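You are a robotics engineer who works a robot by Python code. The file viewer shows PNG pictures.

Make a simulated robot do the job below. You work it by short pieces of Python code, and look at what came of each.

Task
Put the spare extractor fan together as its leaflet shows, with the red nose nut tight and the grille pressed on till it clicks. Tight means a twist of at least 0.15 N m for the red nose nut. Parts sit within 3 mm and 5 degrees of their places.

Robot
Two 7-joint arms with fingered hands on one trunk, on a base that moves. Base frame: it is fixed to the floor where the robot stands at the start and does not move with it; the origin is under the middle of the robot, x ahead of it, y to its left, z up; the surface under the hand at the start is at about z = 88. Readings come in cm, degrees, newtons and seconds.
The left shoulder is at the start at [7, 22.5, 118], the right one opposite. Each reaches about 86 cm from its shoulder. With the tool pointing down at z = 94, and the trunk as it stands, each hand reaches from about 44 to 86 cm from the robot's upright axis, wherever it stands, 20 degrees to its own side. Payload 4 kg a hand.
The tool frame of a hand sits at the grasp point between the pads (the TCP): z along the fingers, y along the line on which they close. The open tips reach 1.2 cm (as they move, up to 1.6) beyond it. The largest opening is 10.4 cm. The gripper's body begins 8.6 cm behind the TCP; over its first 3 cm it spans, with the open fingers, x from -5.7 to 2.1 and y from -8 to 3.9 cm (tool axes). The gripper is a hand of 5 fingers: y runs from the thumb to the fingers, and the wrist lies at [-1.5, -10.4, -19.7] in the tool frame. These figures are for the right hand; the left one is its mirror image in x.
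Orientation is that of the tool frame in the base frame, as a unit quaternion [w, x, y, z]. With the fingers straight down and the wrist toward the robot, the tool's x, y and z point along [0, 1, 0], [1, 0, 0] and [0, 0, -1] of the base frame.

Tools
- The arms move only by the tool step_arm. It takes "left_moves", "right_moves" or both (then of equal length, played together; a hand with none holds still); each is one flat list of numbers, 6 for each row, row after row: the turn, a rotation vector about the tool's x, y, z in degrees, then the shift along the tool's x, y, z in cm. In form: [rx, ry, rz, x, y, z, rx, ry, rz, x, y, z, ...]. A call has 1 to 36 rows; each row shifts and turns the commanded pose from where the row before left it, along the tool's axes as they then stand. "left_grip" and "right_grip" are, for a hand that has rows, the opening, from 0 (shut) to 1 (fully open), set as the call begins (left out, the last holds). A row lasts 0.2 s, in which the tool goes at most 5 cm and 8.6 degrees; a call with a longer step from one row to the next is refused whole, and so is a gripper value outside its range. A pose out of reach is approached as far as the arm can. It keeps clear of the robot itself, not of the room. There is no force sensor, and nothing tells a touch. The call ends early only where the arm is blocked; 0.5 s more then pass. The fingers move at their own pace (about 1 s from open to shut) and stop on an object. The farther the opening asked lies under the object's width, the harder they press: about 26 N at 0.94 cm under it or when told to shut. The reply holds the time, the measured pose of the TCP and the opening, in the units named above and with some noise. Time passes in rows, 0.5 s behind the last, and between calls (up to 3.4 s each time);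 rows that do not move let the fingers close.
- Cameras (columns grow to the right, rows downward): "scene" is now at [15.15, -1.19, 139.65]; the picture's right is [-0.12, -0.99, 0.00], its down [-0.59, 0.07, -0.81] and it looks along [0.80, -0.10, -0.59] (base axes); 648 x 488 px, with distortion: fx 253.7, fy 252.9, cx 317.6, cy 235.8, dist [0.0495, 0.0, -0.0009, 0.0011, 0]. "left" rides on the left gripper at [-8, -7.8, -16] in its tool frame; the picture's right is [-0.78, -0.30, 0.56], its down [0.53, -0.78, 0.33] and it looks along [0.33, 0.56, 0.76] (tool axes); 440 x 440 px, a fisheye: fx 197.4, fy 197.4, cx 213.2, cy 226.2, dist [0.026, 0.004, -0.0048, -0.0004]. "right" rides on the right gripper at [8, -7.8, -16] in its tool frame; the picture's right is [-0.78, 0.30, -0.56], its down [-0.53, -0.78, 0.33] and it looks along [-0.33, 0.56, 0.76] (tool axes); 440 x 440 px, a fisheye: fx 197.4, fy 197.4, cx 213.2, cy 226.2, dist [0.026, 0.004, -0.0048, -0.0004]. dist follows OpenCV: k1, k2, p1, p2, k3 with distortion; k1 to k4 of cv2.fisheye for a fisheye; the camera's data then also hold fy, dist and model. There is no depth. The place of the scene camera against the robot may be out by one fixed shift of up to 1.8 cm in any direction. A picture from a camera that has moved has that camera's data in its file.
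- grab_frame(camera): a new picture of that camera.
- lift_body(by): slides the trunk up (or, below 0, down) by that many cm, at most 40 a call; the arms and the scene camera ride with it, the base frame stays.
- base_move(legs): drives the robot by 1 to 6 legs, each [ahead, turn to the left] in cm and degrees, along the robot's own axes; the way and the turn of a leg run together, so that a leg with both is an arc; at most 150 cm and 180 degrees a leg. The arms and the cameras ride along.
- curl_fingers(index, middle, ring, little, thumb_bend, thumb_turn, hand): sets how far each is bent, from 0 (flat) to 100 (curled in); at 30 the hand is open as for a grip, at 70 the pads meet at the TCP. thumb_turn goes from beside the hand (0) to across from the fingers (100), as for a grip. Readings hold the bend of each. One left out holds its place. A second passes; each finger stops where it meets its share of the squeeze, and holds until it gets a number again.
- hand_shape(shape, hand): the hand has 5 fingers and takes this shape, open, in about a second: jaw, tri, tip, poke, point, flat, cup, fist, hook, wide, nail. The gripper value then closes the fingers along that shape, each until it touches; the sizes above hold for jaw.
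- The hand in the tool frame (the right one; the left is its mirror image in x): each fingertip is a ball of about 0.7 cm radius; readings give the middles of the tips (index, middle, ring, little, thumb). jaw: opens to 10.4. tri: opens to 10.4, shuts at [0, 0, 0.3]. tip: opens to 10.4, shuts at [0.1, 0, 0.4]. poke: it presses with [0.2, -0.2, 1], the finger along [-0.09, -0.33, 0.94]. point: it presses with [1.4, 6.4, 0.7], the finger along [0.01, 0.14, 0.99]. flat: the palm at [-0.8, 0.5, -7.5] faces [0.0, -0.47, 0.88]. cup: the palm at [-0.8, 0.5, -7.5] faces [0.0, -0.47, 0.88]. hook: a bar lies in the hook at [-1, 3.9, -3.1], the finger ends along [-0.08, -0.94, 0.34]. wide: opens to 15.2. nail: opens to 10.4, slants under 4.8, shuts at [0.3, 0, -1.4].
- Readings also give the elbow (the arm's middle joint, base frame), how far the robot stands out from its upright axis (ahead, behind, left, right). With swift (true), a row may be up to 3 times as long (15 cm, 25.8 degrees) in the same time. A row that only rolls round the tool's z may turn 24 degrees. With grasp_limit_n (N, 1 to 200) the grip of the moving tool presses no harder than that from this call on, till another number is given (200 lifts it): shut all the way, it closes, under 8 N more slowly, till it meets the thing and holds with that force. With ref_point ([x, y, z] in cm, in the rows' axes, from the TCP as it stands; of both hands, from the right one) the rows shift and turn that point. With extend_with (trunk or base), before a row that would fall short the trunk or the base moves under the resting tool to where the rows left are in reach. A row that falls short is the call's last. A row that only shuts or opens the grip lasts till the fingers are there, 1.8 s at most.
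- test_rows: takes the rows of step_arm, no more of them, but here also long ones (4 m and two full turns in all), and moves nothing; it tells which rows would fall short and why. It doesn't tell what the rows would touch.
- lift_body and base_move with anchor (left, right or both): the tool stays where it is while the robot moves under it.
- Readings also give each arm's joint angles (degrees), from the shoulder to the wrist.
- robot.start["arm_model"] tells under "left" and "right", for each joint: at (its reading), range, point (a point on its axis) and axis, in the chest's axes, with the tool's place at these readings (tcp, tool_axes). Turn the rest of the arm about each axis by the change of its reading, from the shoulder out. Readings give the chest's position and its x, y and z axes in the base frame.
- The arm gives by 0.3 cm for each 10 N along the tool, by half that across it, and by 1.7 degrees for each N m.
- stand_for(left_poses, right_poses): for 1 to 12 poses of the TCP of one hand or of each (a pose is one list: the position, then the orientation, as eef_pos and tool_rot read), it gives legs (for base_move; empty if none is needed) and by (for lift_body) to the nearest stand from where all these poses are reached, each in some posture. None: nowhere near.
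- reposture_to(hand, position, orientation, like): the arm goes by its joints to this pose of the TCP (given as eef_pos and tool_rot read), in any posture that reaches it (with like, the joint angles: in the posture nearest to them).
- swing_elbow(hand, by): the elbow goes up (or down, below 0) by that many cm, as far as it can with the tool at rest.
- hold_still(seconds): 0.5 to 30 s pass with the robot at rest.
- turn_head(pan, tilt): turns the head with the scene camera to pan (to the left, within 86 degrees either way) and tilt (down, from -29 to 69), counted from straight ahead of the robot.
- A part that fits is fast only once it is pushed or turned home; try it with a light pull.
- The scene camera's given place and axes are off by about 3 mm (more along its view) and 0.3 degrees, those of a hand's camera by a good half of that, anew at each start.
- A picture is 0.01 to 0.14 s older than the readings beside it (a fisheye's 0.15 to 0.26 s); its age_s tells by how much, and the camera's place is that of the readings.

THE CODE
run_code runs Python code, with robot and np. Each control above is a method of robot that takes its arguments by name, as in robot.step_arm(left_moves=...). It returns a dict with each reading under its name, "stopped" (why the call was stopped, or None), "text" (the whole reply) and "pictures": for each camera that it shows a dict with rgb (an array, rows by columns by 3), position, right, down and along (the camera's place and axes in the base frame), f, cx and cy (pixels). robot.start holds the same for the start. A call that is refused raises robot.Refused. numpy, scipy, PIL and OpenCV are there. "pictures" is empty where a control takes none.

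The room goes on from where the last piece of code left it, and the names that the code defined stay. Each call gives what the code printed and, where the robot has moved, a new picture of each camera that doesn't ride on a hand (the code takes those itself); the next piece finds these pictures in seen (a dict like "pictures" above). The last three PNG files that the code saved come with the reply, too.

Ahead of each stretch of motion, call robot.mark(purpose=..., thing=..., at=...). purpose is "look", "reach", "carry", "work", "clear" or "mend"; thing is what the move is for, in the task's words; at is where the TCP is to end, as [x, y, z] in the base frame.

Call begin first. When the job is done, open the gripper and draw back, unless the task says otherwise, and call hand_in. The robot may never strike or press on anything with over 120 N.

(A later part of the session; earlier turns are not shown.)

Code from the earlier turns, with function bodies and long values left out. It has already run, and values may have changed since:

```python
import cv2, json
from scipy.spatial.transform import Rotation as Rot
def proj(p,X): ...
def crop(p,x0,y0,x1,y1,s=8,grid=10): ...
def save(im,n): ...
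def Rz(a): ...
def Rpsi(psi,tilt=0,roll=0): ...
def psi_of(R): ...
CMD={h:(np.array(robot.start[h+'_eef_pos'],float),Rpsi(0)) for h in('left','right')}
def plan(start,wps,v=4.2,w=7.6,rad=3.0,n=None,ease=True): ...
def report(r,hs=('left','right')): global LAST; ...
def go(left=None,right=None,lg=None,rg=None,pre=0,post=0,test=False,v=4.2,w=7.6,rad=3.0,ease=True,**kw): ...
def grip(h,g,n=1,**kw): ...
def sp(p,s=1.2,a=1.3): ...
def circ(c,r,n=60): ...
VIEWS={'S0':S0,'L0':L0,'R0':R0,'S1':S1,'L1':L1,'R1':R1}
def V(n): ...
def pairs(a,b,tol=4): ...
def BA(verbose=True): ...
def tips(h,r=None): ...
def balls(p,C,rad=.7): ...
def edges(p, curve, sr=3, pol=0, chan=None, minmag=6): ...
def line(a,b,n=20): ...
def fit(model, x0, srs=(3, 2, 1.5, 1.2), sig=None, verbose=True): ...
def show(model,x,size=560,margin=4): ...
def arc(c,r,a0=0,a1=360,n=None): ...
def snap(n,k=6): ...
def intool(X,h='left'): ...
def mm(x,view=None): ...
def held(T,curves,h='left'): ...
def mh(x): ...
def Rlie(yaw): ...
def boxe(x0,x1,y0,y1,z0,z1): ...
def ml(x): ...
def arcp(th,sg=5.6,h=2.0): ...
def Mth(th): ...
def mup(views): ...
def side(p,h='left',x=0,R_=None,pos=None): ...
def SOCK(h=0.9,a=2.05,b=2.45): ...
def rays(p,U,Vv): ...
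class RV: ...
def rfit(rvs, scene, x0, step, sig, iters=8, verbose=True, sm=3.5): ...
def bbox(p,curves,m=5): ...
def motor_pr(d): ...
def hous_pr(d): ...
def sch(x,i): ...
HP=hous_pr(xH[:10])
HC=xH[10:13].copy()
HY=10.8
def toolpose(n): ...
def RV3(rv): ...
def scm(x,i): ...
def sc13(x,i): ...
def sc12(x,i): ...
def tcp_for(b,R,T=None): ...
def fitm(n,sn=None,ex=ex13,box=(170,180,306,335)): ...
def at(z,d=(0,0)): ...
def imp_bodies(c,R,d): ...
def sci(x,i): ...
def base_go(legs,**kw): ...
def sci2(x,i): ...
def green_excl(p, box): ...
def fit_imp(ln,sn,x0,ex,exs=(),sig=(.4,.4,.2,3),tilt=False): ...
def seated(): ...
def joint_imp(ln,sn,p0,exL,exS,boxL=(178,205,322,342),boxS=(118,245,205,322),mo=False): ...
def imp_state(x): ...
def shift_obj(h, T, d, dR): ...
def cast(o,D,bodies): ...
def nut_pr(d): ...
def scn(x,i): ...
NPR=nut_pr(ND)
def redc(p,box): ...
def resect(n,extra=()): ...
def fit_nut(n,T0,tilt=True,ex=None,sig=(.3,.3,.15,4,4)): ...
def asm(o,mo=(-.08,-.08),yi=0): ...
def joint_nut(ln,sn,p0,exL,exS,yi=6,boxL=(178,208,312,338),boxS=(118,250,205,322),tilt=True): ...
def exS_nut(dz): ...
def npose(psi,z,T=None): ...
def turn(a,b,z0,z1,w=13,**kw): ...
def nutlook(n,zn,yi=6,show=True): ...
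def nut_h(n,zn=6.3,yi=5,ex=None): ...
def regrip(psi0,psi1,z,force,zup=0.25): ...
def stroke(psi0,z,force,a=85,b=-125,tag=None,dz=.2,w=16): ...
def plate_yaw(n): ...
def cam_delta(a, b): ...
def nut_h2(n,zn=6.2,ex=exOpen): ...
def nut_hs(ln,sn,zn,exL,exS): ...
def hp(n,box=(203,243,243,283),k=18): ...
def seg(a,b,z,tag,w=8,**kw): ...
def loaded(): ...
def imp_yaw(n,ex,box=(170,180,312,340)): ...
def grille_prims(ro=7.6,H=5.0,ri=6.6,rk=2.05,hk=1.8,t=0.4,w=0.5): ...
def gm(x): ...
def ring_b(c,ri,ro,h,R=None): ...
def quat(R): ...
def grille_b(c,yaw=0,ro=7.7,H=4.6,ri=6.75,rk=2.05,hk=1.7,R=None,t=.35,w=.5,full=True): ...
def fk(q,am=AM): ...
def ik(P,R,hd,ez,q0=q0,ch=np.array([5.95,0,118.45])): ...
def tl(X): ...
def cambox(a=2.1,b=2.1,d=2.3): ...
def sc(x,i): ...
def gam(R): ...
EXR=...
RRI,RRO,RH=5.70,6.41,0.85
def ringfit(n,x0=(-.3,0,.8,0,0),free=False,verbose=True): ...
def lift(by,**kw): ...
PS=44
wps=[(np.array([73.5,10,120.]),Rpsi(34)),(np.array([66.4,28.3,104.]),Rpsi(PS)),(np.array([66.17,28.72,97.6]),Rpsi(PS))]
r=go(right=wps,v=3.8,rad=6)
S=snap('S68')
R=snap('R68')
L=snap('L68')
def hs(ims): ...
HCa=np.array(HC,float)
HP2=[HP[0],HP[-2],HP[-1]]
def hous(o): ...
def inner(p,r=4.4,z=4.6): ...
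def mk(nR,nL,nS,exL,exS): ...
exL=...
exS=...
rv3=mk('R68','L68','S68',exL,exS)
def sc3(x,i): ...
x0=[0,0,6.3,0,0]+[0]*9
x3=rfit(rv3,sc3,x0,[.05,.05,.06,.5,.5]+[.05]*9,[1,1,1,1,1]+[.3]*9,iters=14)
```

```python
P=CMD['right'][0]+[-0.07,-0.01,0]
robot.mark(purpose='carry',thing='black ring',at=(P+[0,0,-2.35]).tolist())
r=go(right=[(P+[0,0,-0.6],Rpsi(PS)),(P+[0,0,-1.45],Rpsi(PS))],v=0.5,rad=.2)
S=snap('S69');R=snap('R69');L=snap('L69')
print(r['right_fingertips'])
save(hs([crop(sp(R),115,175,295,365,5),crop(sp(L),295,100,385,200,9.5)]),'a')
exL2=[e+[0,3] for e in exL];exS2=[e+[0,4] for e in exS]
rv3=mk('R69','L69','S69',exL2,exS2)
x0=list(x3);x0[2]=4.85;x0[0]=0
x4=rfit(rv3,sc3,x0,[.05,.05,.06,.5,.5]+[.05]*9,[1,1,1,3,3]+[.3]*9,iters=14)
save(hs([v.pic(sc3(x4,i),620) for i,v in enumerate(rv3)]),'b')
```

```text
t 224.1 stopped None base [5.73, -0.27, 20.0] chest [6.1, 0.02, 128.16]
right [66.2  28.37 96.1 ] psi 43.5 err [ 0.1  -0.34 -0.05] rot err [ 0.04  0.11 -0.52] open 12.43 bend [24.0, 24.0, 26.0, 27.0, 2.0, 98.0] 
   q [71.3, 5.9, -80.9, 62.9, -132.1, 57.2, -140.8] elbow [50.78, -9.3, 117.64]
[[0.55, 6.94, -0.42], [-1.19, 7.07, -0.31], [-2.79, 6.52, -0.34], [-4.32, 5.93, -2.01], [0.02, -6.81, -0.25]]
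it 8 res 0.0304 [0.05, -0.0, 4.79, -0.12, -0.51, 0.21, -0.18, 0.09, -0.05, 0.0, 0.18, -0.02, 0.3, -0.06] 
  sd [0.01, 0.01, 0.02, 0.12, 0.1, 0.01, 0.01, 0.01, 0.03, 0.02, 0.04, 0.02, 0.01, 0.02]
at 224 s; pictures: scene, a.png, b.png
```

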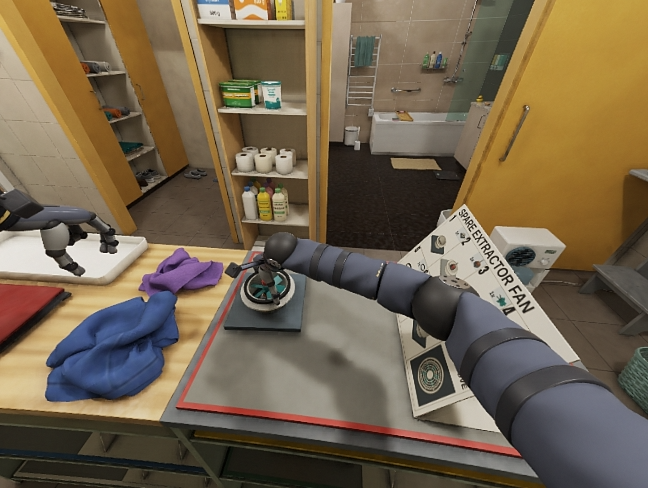

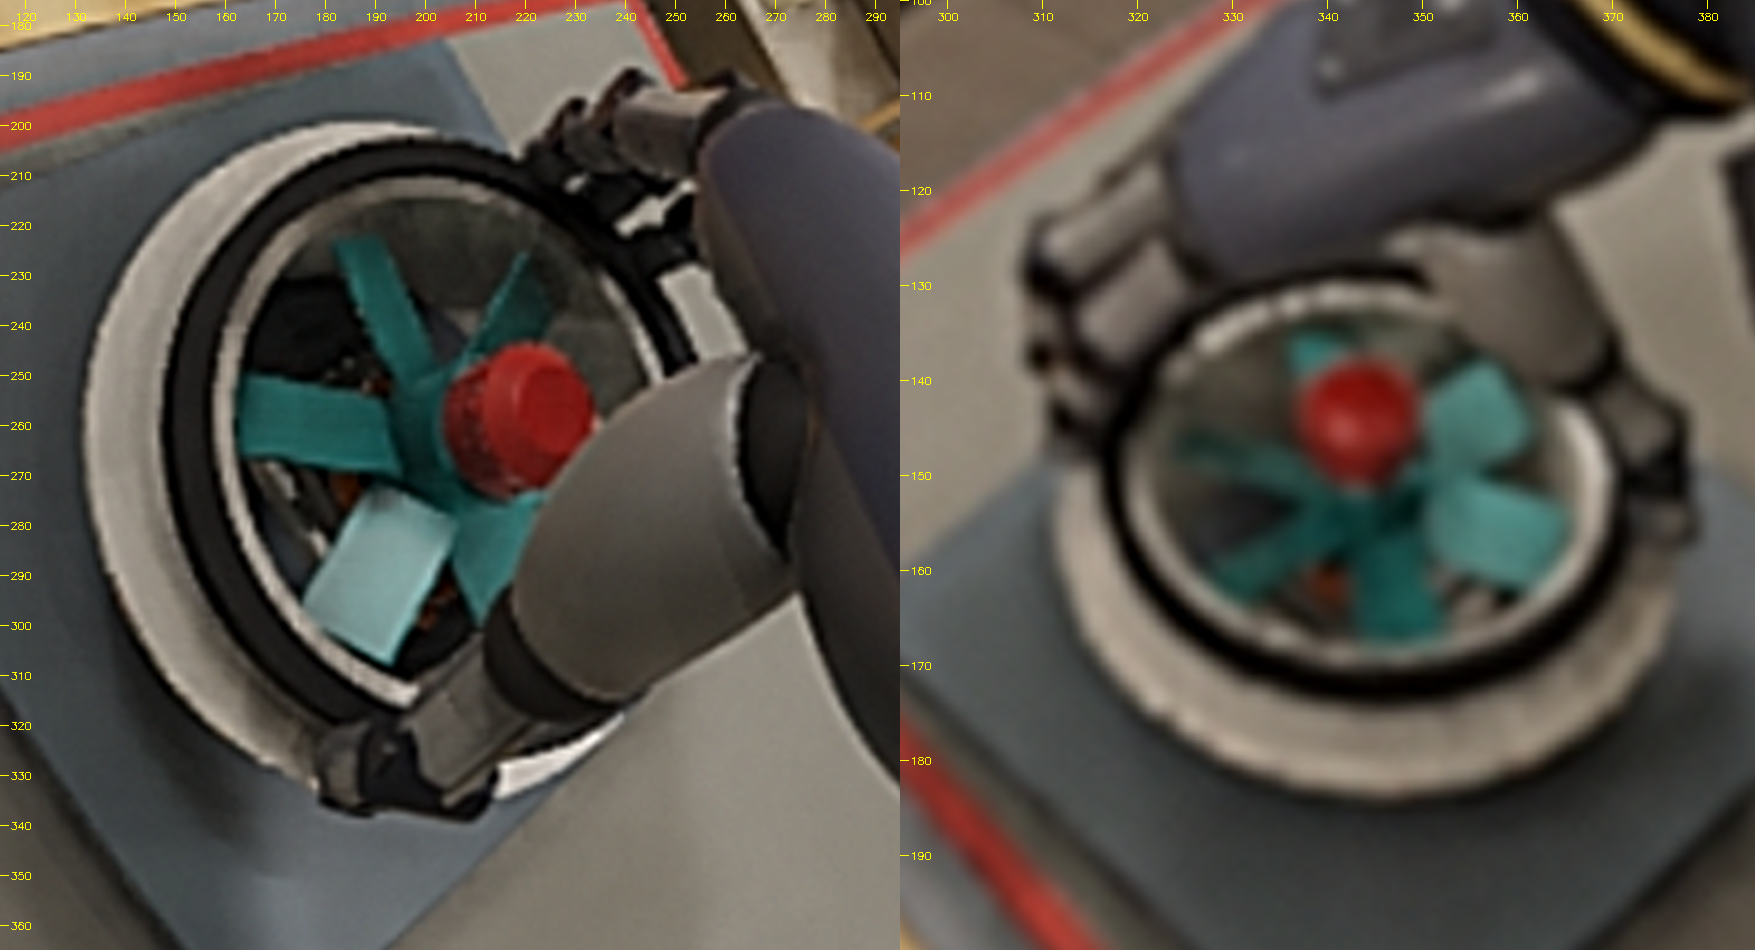

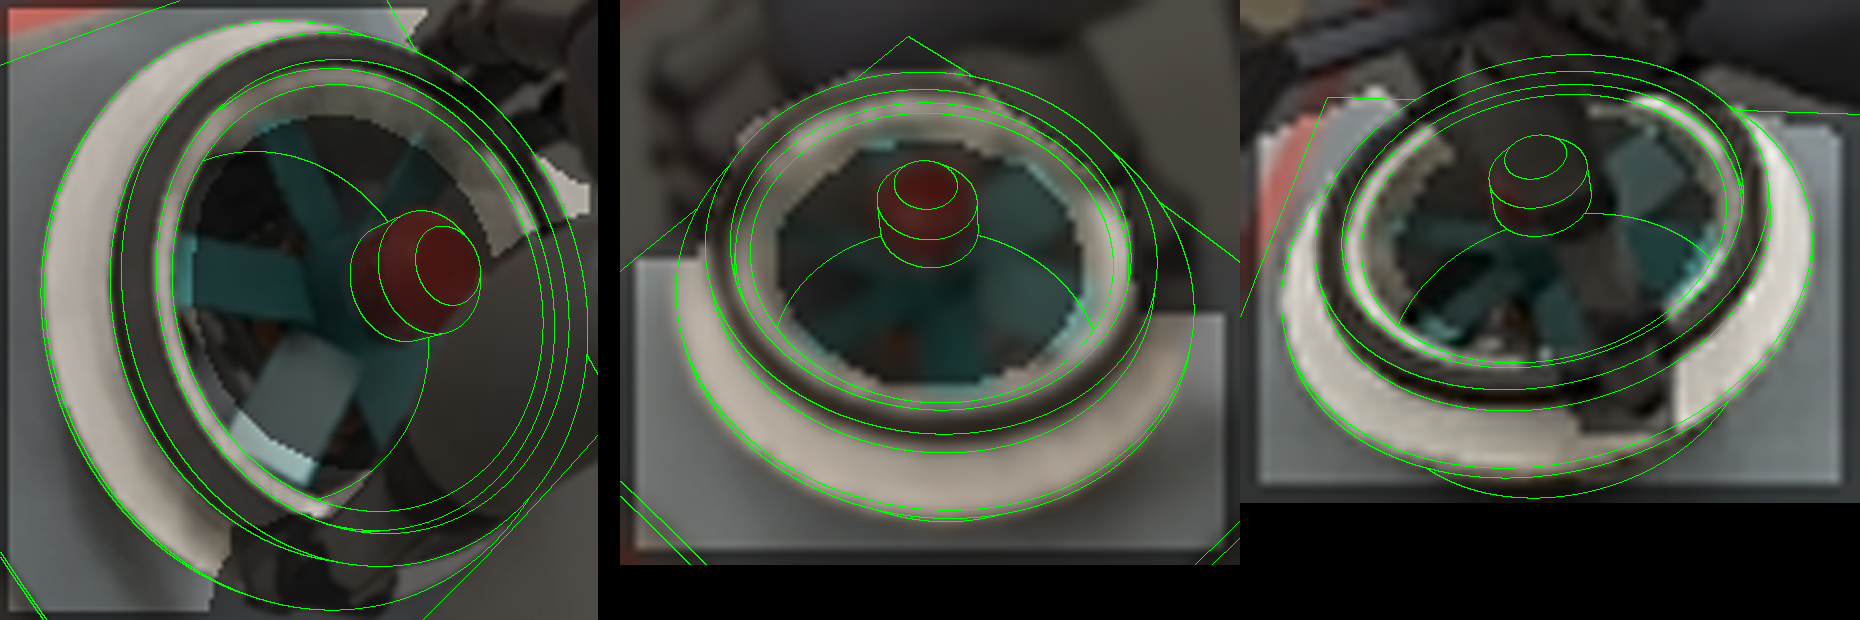

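```python
P2=CMD['right'][0]+[-0.02,0,-1.0]
r=go(right=[(P2,Rpsi(PS))],v=0.5)
snap('S70');snap('R70');snap('L70')
rv3=mk('R70','L70','S70',[e+[0,5] for e in exL],[e+[0,6] for e in exS])
x0=list(x4);x0[2]=3.92
x5=rfit(rv3,sc3,x0,[.05,.05,.06,.5,.5]+[.05]*9,[1,1,1,3,3]+[.3]*9,iters=14)
save(hs([v.pic(sc3(x5,i),620) for i,v in enumerate(rv3)]),'b')
if x5[2]<4.05:
    robot.mark(purpose='clear',thing='black ring',at=(P2+[0,0,8]).tolist())
    r=grip('right',0.93,1)
    r=go(right=[(P2+[0,0,8],Rpsi(PS))],v=3)
    S=snap('S71');R=snap('R71');L=snap('L71')
    save(hs([crop(sp(R),100,190,260,350,5.5),crop(sp(L),295,100,385,200,9)]),'a')
```

```text
t 224.9 stopped None base [5.73, -0.27, 20.0] chest [5.92, 0.05, 128.03]
right [66.29 28.42 95.28] psi 43.6 err [ 0.21 -0.29  0.13] rot err [ 0.38 -0.28 -0.41] open 12.44 bend [24.0, 24.0, 26.0, 27.0, 2.0, 98.0] 
   q [70.6, 5.8, -81.3, 62.3, -132.9, 56.1, -140.4] elbow [49.97, -9.49, 117.59]
it 13 res 0.0335 [0.04, -0.05, 4.08, 0.06, 0.19, 0.1, -0.21, 0.04, -0.18, -0.1, 0.28, 0.01, 0.32, -0.13] 
  sd [0.01, 0.01, 0.02, 0.14, 0.09, 0.01, 0.0, 0.01, 0.03, 0.02, 0.05, 0.02, 0.01, 0.02]
at 225 s; pictures: scene, b.png
```

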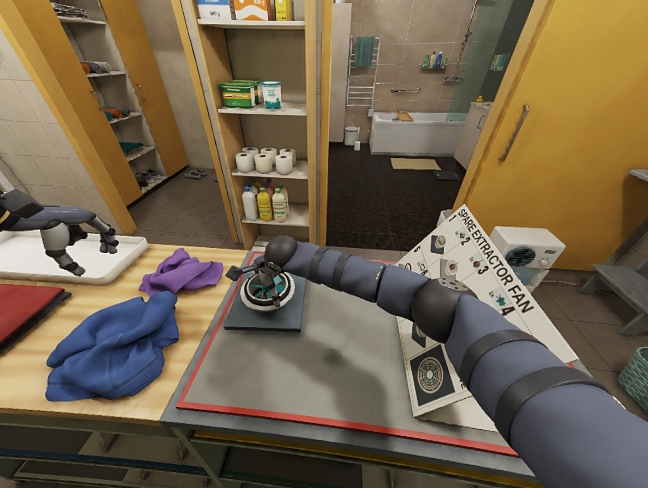

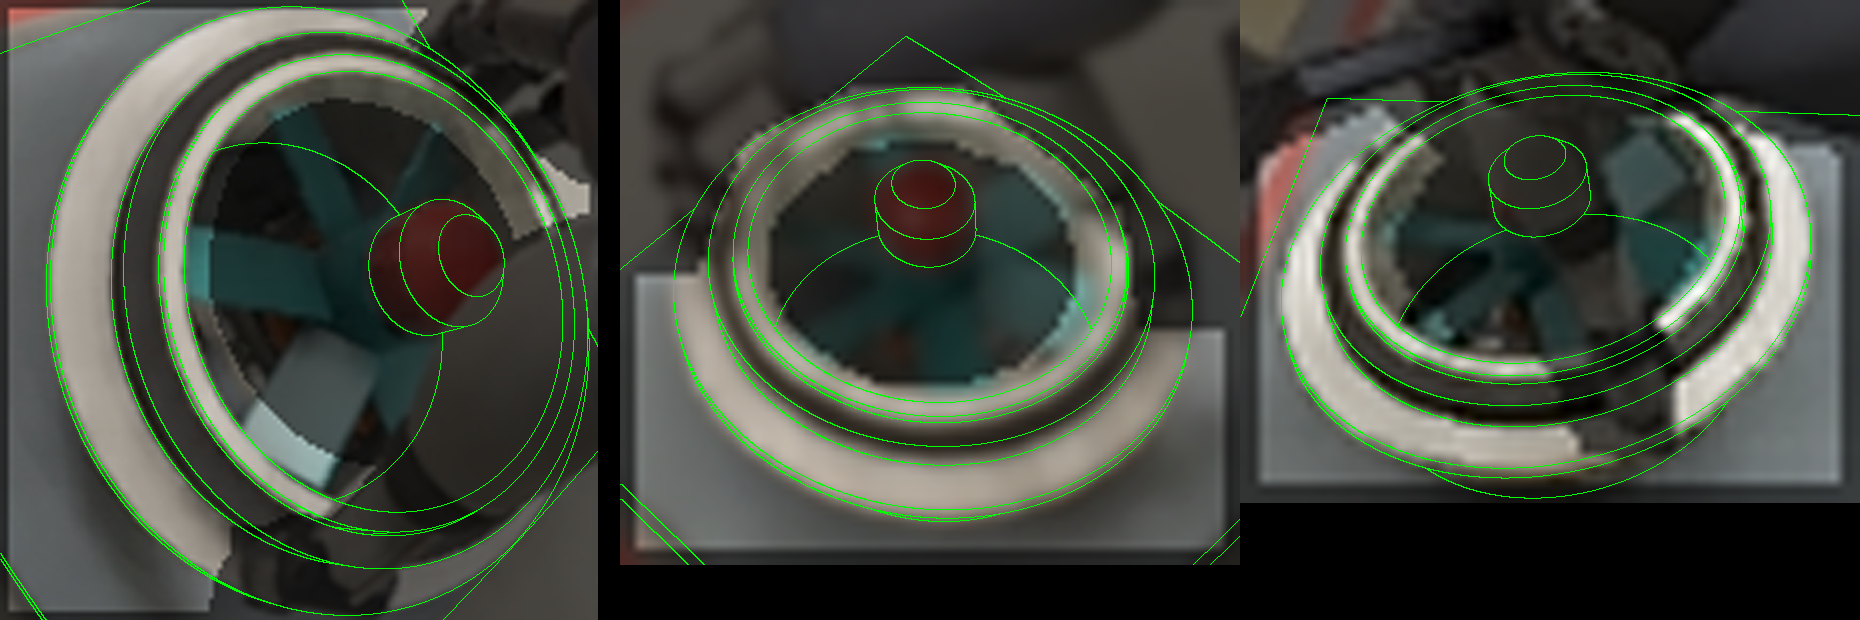

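```python
robot.mark(purpose='clear',thing='black ring',at=(P2+[0,-1,9]).tolist())
r=grip('right',0.93,1)
r=go(right=[(P2+[0,0,5],Rpsi(PS)),(P2+[0,-1.5,10],Rpsi(PS))],v=3)
S=snap('S71');R=snap('R71');L=snap('L71')
save(hs([crop(sp(R),90,200,230,340,6),crop(sp(L),295,100,385,200,8.5)]),'a')
save(crop(sp(S),230,245,305,320,10),'b')
```

```text
t 226.1 stopped None base [5.73, -0.27, 20.0] chest [6.01, 0.09, 128.0]
right [66.21 28.45 94.97] psi 43.5 err [ 0.13 -0.26 -0.18] rot err [ 0.04  0.11 -0.52] open 14.33 bend [18.0, 19.0, 18.0, 8.0, 0.0, 100.0] 
   q [70.5, 5.7, -81.4, 62.1, -132.6, 56.1, -140.6] elbow [50.22, -9.18, 117.28]
t 227.7 stopped None base [5.73, -0.27, 20.0] chest [6.07, 0.07, 128.53]
right [ 66.31  26.88 104.97] psi 43.5 err [ 0.23 -0.33 -0.18] rot err [ 0.04  0.11 -0.52] open 14.27 bend [18.0, 20.0, 17.0, 5.0, 0.0, 100.0] 
   q [77.6, 9.8, -76.7, 71.0, -127.4, 66.4, -141.3] elbow [51.72, -11.26, 121.88]
at 228 s; pictures: scene, a.png, b.png
```

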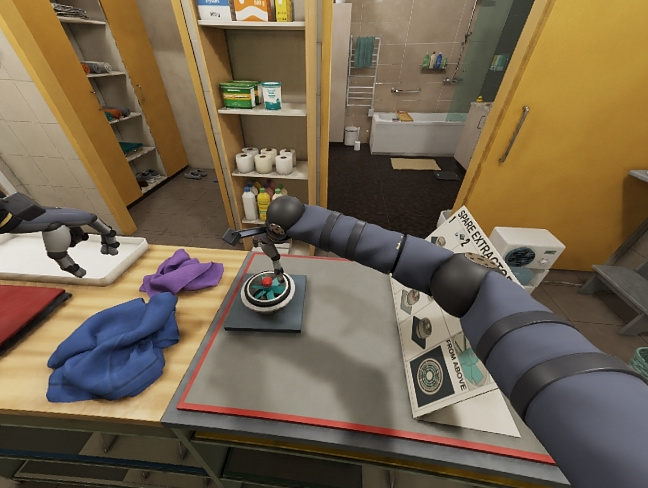

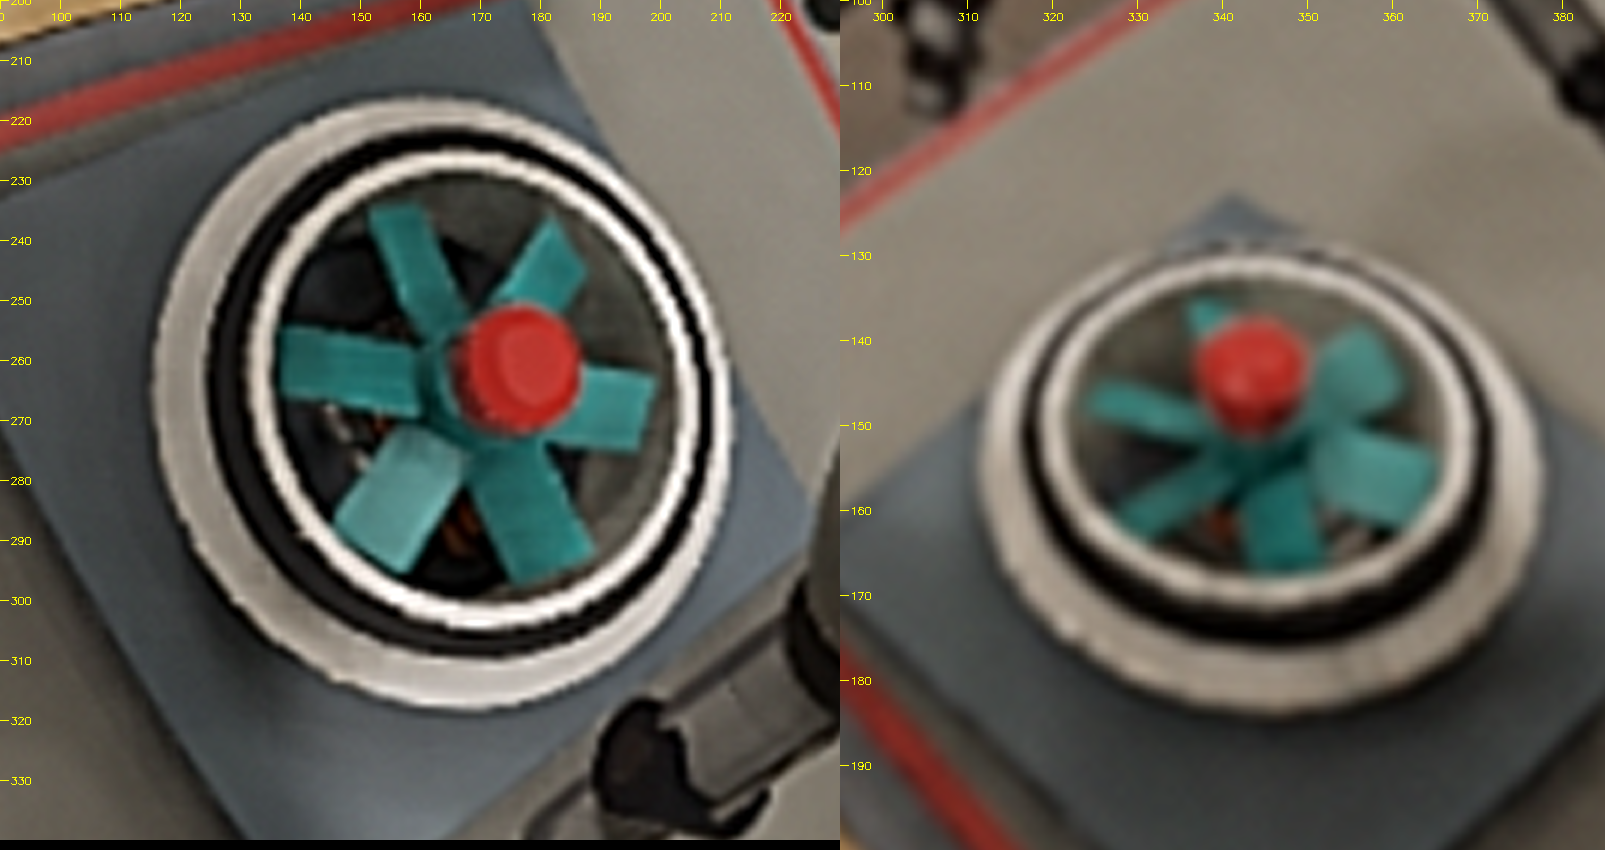

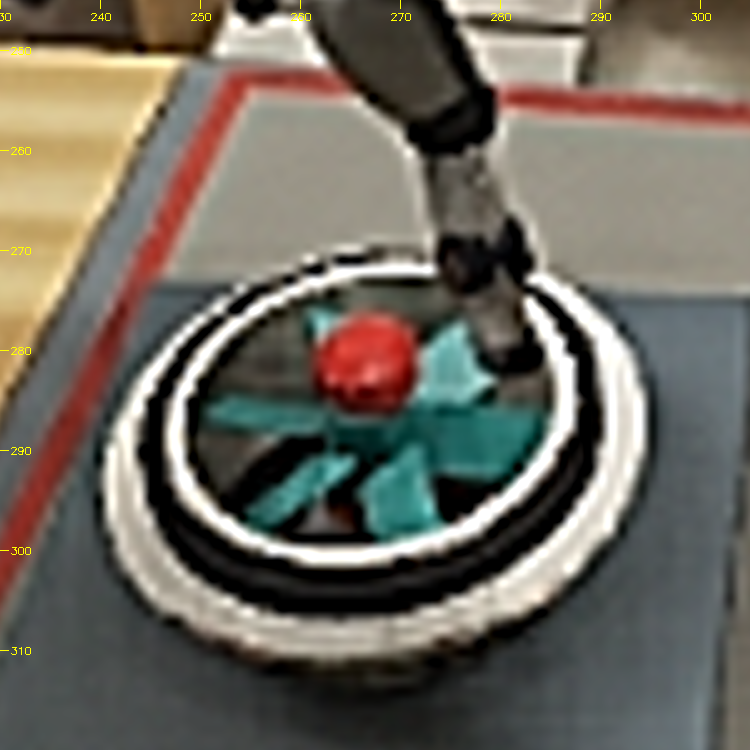

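```python
R,L,S=V('R71'),V('L71'),V('S71')
rv3=[RV(R,(110,210,218,324),[inner(R,4.3,5.0),np.array([[186,312],[230,290],[230,340],[186,340]])]),RV(L,(305,118,384,190),[inner(L,4.3,5.0)]),RV(S,(236,262,300,314),[inner(S,4.3,5.0),np.array([[270,255],[286,255],[286,284],[274,284]])])]
x0=list(x5);x0[2]=3.95
x6=rfit(rv3,sc3,x0,[.05,.05,.06,.5,.5]+[.05]*9,[1,1,1,3,3]+[.3]*9,iters=14)
def grille_b(c,yaw=10.5,ro=7.6,H=4.6,ri=6.65,rk=2.1,hk=1.7,R=None,t=.35,w=.5,full=True):
    P=[('cyl',(ri,ro,0,H)),('cyl',(0,rk,H-t,H+hk))]
    R=np.eye(3) if R is None else R
    B=[]
    if full:
        g=(ri-rk-4*w)/5
        for k in range(1,5):
            r=rk+k*g+(k-1)*w
            P.append(('cyl',(r,r+w,H-t,H)))
        for a in (0,45):
            B.append((np.array(c,float),R@Rz(yaw+a),[('box',(-ri,ri,-.15,.15,H-t,H+.01)),('box',(-.15,.15,-ri,ri,H-t,H+.01))]))
    return [(np.array(c,float),R@Rz(yaw),P)]+B
GC=np.array([54.8,-39.45,88.75])
gn=['R61','R66','S61','S66' if 'S66' in VIEWS else 'S60']
gn=['R61','R66','S61','S67']
rvg=[RV(V(n),bbox(V(n),[circ(GC,7.6),circ(GC+[0,0,4.6],7.6)],4),([np.array([[500,360],[585,355],[580,362],[522,378],[500,385]])] if n=='S67' else [])) for n in gn]
def scg(x,i):
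    o=np.zeros(3) if i==0 else x[9+3*(i-1):12+3*(i-1)]
    return grille_b(np.array([x[0],x[1],88.75])+o,x[2],x[3],x[4],x[5],x[6],x[7],w=x[8])
xg=rfit(rvg,scg,[54.8,-39.45,10.5,7.55,4.5,6.6,2.1,1.6,.5]+[0]*9,[.06,.06,.7,.05,.07,.05,.05,.07,.04]+[.06]*9,[1,1,5,1,1,1,1,1,.3]+[.25]*9,iters=12)
save(hs([v.pic(scg(xg,i),480) for i,v in enumerate(rvg)]),'a')
```

```text
it 13 res 0.0359 [0.05, -0.0, 3.93, 0.22, 0.52, 0.03, -0.14, 0.09, -0.21, 0.05, 0.39, -0.05, 0.29, -0.04] 
  sd [0.01, 0.01, 0.01, 0.13, 0.11, 0.0, 0.0, 0.01, 0.01, 0.01, 0.02, 0.01, 0.01, 0.02]
Traceback (most recent call last):
  File "code109", line 24, in <module>
    xg=rfit(rvg,scg,[54.8,-39.45,10.5,7.55,4.5,6.6,2.1,1.6,.5]+[0]*9,[.06,.06,.7,.05,.07,.05,.05,.07,.04]+[.06]*9,[1,1,5,1,1,1,1,1,.3]+[.25]*9,iters=12)
  File "code30", line 79, in rfit
    b=scene(x,i);r=(v.Y-v.shade(b,sm))[v.m];n=np.linalg.norm(r,axis=1);w=np.repeat(1/(1+(n/.08)**2),3)/(.05**2*12);r=r.ravel();tot+=np.mean(n)
                        ~~~~~~~^^^^^^
  File "code30", line 56, in shade
    A=C[:,s.m].T;col=np.linalg.solve(A.T@A+1e-3*np.eye(len(C)),A.T@s.Y[s.m]+1e-3*s.Y[s.m].mean(0))
                                                                   ~~~^^^^^
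IndexError: boolean index did not match indexed array along axis 1; size of axis is 134 but size of corresponding boolean axis is 135
at 228 s; pictures: none, as the robot has not moved
```

```python
def bb(p,curves,m=4):
    b=bbox(p,curves,m);h,w=p['rgb'].shape[:2];return (max(b[0],0),max(b[1],0),min(b[2],w-1),min(b[3],h-1))
rvg=[RV(V(n),bb(V(n),[circ(GC,7.6),circ(GC+[0,0,4.6],7.6)],4),([np.array([[500,355],[585,355],[580,364],[522,380],[500,387]])] if n=='S67' else [])) for n in gn]
xg=rfit(rvg,scg,[54.8,-39.45,10.5,7.55,4.5,6.6,2.1,1.6,.5]+[0]*9,[.06,.06,.7,.05,.07,.05,.05,.07,.04]+[.06]*9,[1,1,5,1,1,1,1,1,.3]+[.25]*9,iters=12)
save(hs([v.pic(scg(xg,i),480) for i,v in enumerate(rvg)]),'a')
save(hs([crop(sp(V('S67')),510,355,648,480,7)]),'b')
```

```text
it 8 res 0.0558 [54.74, -39.45, 10.47, 7.34, 4.52, 6.56, 2.08, 1.6, 0.52, 0.19, -0.05, -0.01, 0.07, -0.09, 0.07, 0.17, 0.13, -0.0] 
  sd [0.0, 0.0, 0.04, 0.0, 0.01, 0.0, 0.0, 0.01, 0.0, 0.01, 0.01, 0.02, 0.01, 0.01, 0.01, 0.01, 0.01, 0.01]
at 228 s; pictures: a.png, b.png
```

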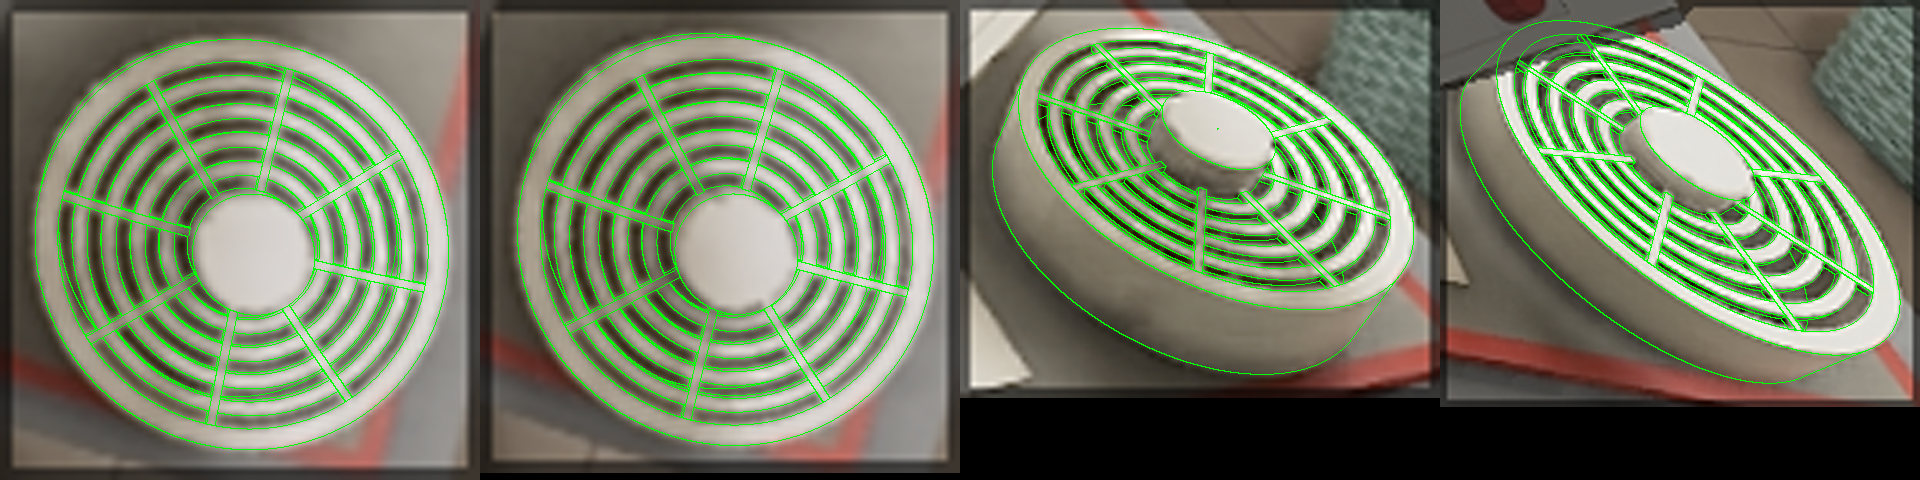

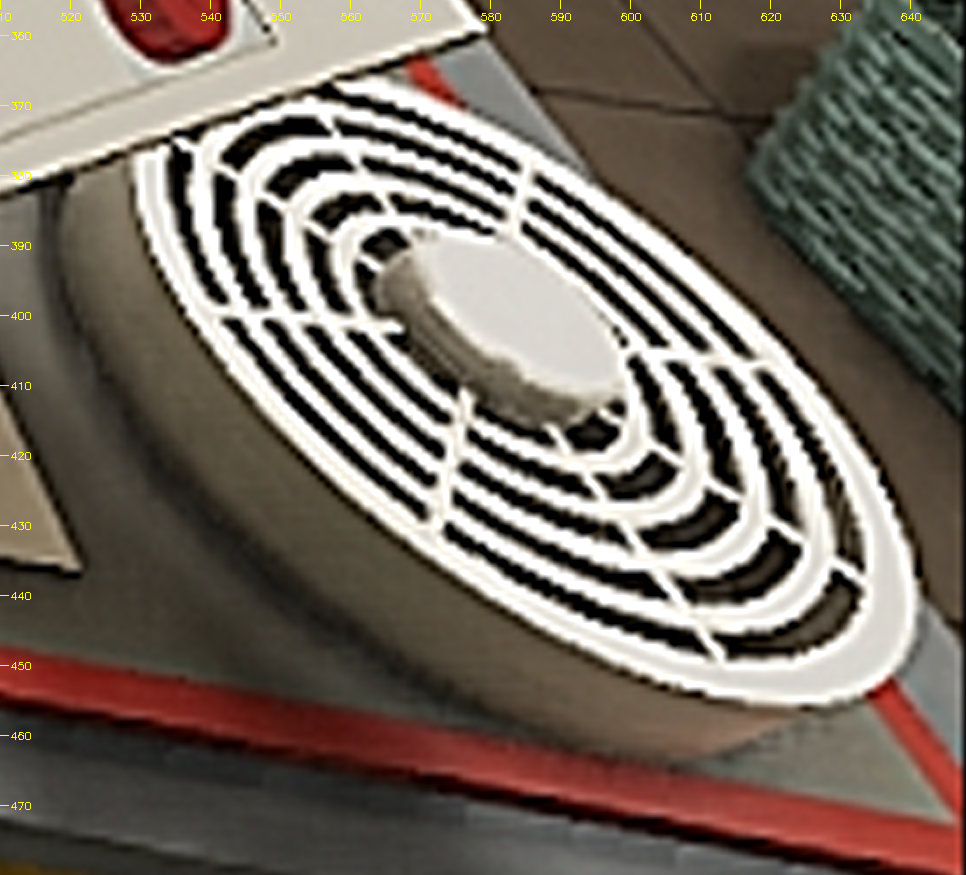

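```python
CMD['right']=(np.array([66.27,26.9,105.0]),Rpsi(43.5))
PG=5
wps=[(np.array([70,10,121.]),Rpsi(34)),(np.array([64,-24,122.]),Rpsi(12)),(np.array([55.5,-41.5,119.]),Rpsi(3)),(np.array([54.8,-40.2,104.]),Rpsi(PG)),(np.array([54.8,-39.45,98.2]),Rpsi(PG))]
go(right=wps+[(np.array([54.8,-39.45,95]),Rpsi(PG))],test=True,rad=6)
PL=plan(CMD['right'],wps,4.2,7.6,6);print(np.array([list(p)+[psi_of(R)] for p,R in PL]).round(1))
```

```text
26 rows: every row is in reach
right fingertips at the last pose, as now bent (base frame): [[62.7, -38.2, 96.3], [62.8, -39.9, 96.2], [63.1, -41.6, 96.5], [62.8, -43.3, 98.6], [47.2, -40.2, 96.3]]
[[ 66.6  25.6 106.2  42.8]
 [ 67.2  22.7 109.   41.1]
 [ 67.8  19.7 111.8  39.5]
 [ 68.5  16.8 114.5  37.8]
 [ 69.1  13.9 117.3  36.2]
 [ 69.5  10.6 119.6  34.2]
 [ 69.3   6.7 120.9  31.9]
 [ 68.7   2.7 121.2  29.3]
 [ 68.   -1.3 121.3  26.7]
 [ 67.3  -5.3 121.5  24.1]
 [ 66.6  -9.3 121.6  21.5]
 [ 65.9 -13.3 121.7  18.9]
 [ 65.2 -17.4 121.8  16.3]
 [ 64.3 -21.3 121.8  13.8]
 [ 63.1 -25.2 121.6  11.5]
 [ 61.6 -29.  121.1   9.5]
 [ 59.8 -32.6 120.5   7.6]
 [ 58.1 -36.2 119.9   5.7]
 [ 56.4 -39.5 118.4   4.1]
 [ 55.4 -41.  114.8   3.6]
 [ 55.1 -40.8 110.8   4.1]
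 [ 54.9 -40.4 106.7   4.6]
 [ 54.8 -40.  102.6   5. ]
 [ 54.8 -39.6  99.6   5. ]
 [ 54.8 -39.4  98.2   5. ]]
at 228 s; pictures: scene
```

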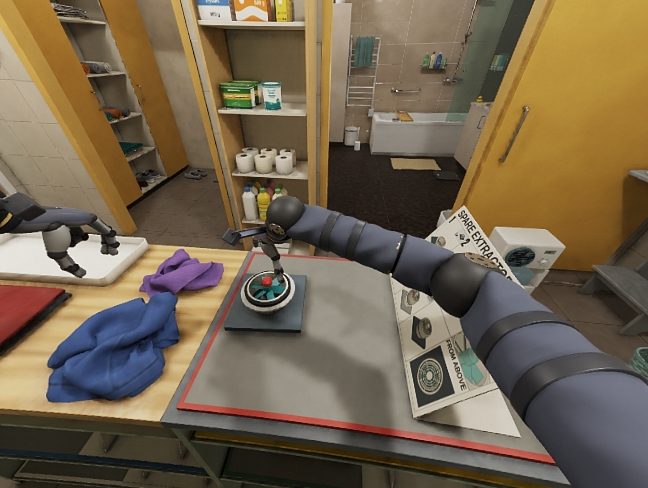

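```python
robot.mark(purpose='reach',thing='grille',at=[54.8,-39.45,95.0])
r=robot.hand_shape(shape='tri',hand='right');report(r,['right'])
r=go(right=wps,rg=0.58,rad=6);print(r['right_fingertips'])
R=snap('R72');S=snap('S72')
save(cv2.resize(sp(R)['rgb'],(1100,1100),interpolation=cv2.INTER_CUBIC),'a')
```

```text
t 228.6 stopped None base [5.73, -0.27, 20.0] chest [6.06, 0.07, 128.53]
right [ 66.29  26.89 104.94] psi 43.5 err [ 0.02 -0.01 -0.06] rot err [ 0.05  0.11 -0.02] open 9.62 bend [31.0, 30.0, 93.0, 92.0, 34.0, 97.0] 
   q [77.6, 9.8, -76.7, 71.0, -127.5, 66.4, -141.3] elbow [51.72, -11.26, 121.88]
t 234.2 stopped None base [5.73, -0.27, 20.0] chest [6.07, 0.06, 128.57]
right [ 55.06 -39.63  98.39] psi 5.1 err [ 0.26 -0.18  0.19] rot err [-0.08  0.08  0.11] open 6.01 bend [47.0, 47.0, 95.0, 96.0, 47.0, 100.0] 
   q [83.2, 118.0, -106.5, 120.4, -118.1, 35.1, -149.4] elbow [17.5, -51.81, 129.69]
[[0.78, 3.73, 0.34], [-0.79, 3.68, 0.38], [-2.44, -0.74, -5.54], [-3.72, -0.81, -6.18], [0.04, -3.79, 0.31]]
at 234 s; pictures: scene, a.png
```

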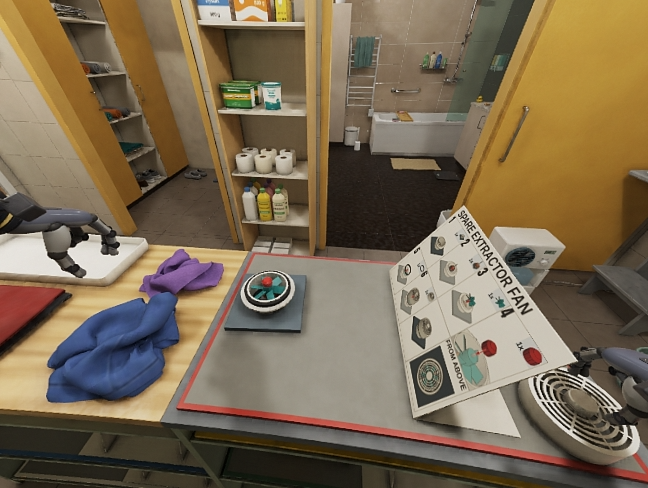

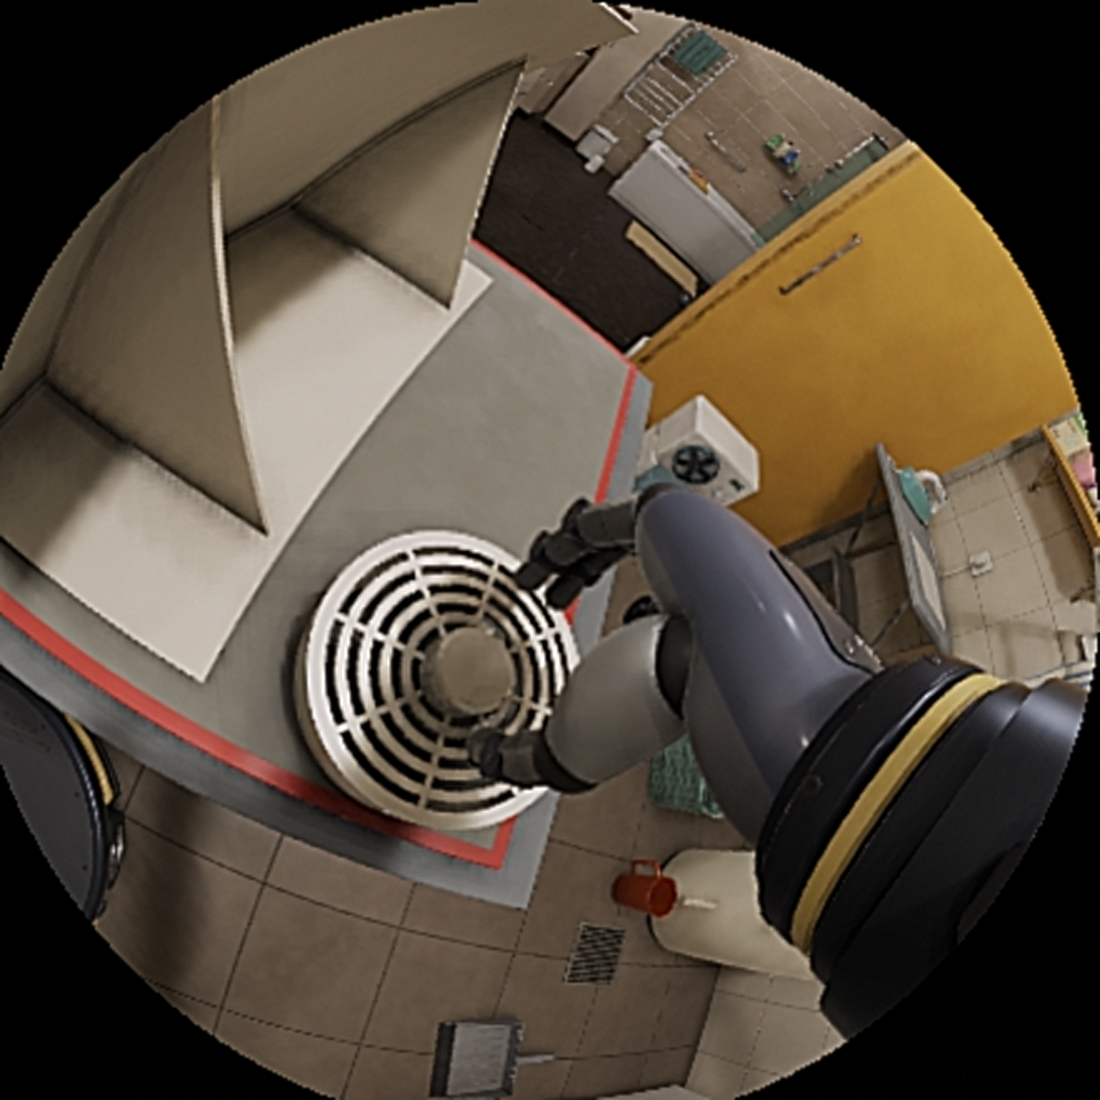

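```python
GD=dict(ro=7.34,H=4.52,ri=6.56,rk=2.08,hk=1.6,w=.52)
EXT=[np.array([[203,233],[212,213],[232,195],[300,190],[300,330],[232,320],[215,316],[195,314],[185,303],[186,290],[196,282],[204,284],[216,288],[219,276],[228,261],[240,252],[234,240],[222,247],[214,240]])]
p=V('R72');rv=RV(p,bb(p,[circ(GC,7.4),circ(GC+[0,0,4.6],7.4)],4),EXT)
def sg(x,i):
    return grille_b(x[:3],x[3],x[4],x[5],x[6],x[7],x[8],w=x[9])
xk=rfit([rv],sg,[54.85,-39.45,88.75,10.5,7.34,4.52,6.56,2.08,1.6,.52],[.05,.05,.06,.5,0,.06,.04,.04,.06,.03],[1,1,1,5,1,.2,.3,.3,.3,.3],iters=12)
pt,Rt=toolpose('R72');print(pt,psi_of(Rt),Rt[:,2],'knob top in tool',Rt.T@(xk[:3]+[0,0,xk[5]+xk[8]]-pt))
save(rv.pic(sg(xk,0),900),'a')
```

```text
it 9 res 0.0358 [54.94, -39.36, 88.98, 10.46, 7.34, 4.32, 6.51, 2.11, 1.49, 0.55] 
  sd [0.0, 0.0, 0.1, 0.06, 0.0, 0.09, 0.0, 0.0, 0.06, 0.0]
[ 55.19 -39.46  98.44] 5.280516390321326 [-0. -0. -1.] knob top in tool [ 0.13 -0.23  3.64]
at 234 s; pictures: a.png
```

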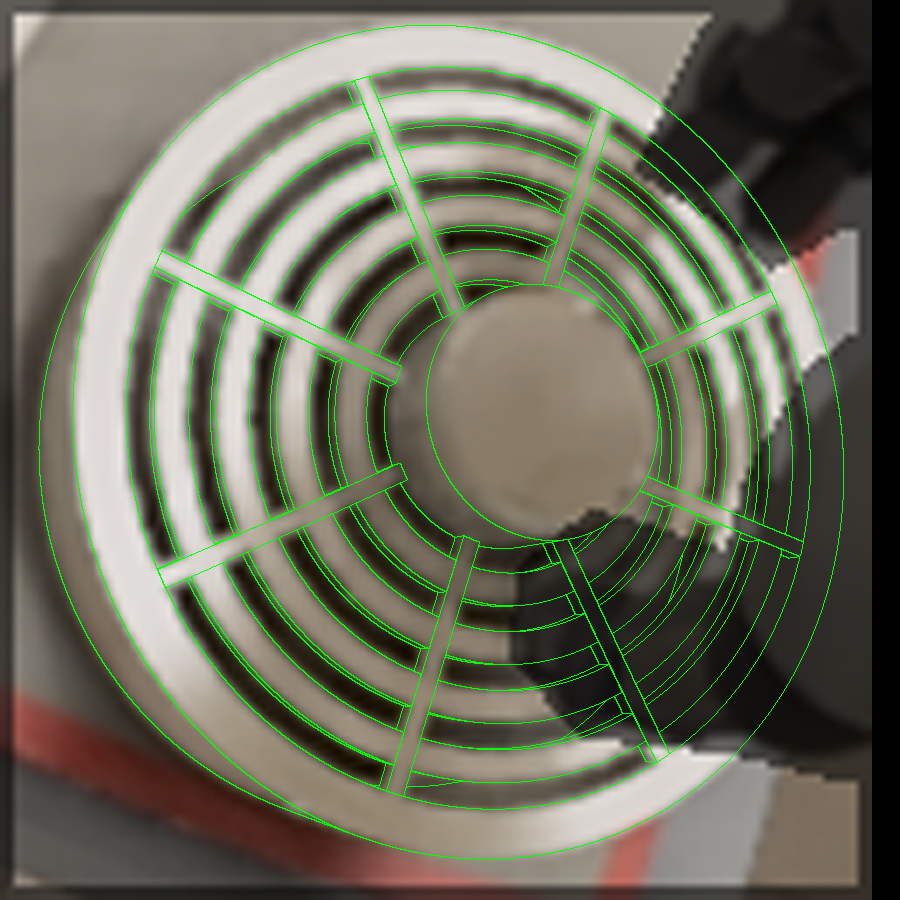

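```python
P=CMD['right'][0]+Rt@np.array([0.13,-0.23,3.38]);P[:2]=(CMD['right'][0]+Rt@np.array([0.13,-0.23,0]))[:2];print(P)
robot.mark(purpose='reach',thing='grille',at=P.tolist())
r=go(right=[(P,Rpsi(PG))],v=1.8)
r=grip('right',0.0,1,grasp_limit_n=16);print(r['right_fingertips'])
snap('R73')
robot.mark(purpose='carry',thing='grille',at=[66.5,28.5,104])
r=go(right=[(P+[0,0,1.5],Rpsi(PG)),(P+[0,-.4,4],Rpsi(PG))],v=1.5,rad=1);print(r['right_fingertips'])
snap('R74');snap('S74')
save(hs([crop(sp(V(n)),115,175,295,365,5) for n in ['R73','R74']]),'a')
```

```text
[ 54.56 -39.34  94.82]
t 234.9 stopped None base [5.73, -0.27, 20.0] chest [6.23, 0.03, 128.64]
right [ 54.87 -39.54  95.01] psi 5.1 err [ 0.31 -0.2   0.19] rot err [-0.08  0.08  0.11] open 6.01 bend [47.0, 47.0, 95.0, 96.0, 47.0, 100.0] 
   q [85.8, 116.0, -114.5, 118.3, -125.4, 31.2, -144.5] elbow [18.23, -51.68, 128.72]
t 236.6 stopped None base [5.73, -0.27, 20.0] chest [6.22, 0.04, 128.64]
right [ 54.85 -39.56  95.05] psi 5.1 err [ 0.29 -0.22  0.23] rot err [-0.08  0.08  0.11] open 3.23 bend [58.0, 60.0, 96.0, 98.0, 56.0, 100.0] 
   q [85.8, 116.1, -114.5, 118.4, -125.4, 31.2, -144.5] elbow [18.33, -51.62, 128.61]
[[0.85, 2.28, 0.48], [-0.85, 2.07, 0.41], [-2.45, -0.73, -5.71], [-3.57, -0.79, -6.43], [0.01, -2.55, 0.27]]
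t 237.9 stopped None base [5.73, -0.27, 20.0] chest [6.25, 0.03, 128.64]
right [ 54.8  -39.86  99.18] psi 5.1 err [ 0.24 -0.12  0.36] rot err [-0.08  0.08  0.11] open 3.14 bend [58.0, 60.0, 100.0, 100.0, 56.0, 100.0] 
   q [82.3, 118.8, -104.7, 120.7, -116.3, 35.5, -150.9] elbow [16.88, -51.35, 129.98]
[[0.82, 2.36, 0.45], [-0.84, 1.99, 0.3], [-2.55, -0.62, -6.49], [-3.62, -0.58, -6.99], [0.0, -2.5, 0.28]]
at 238 s; pictures: scene, a.png
```

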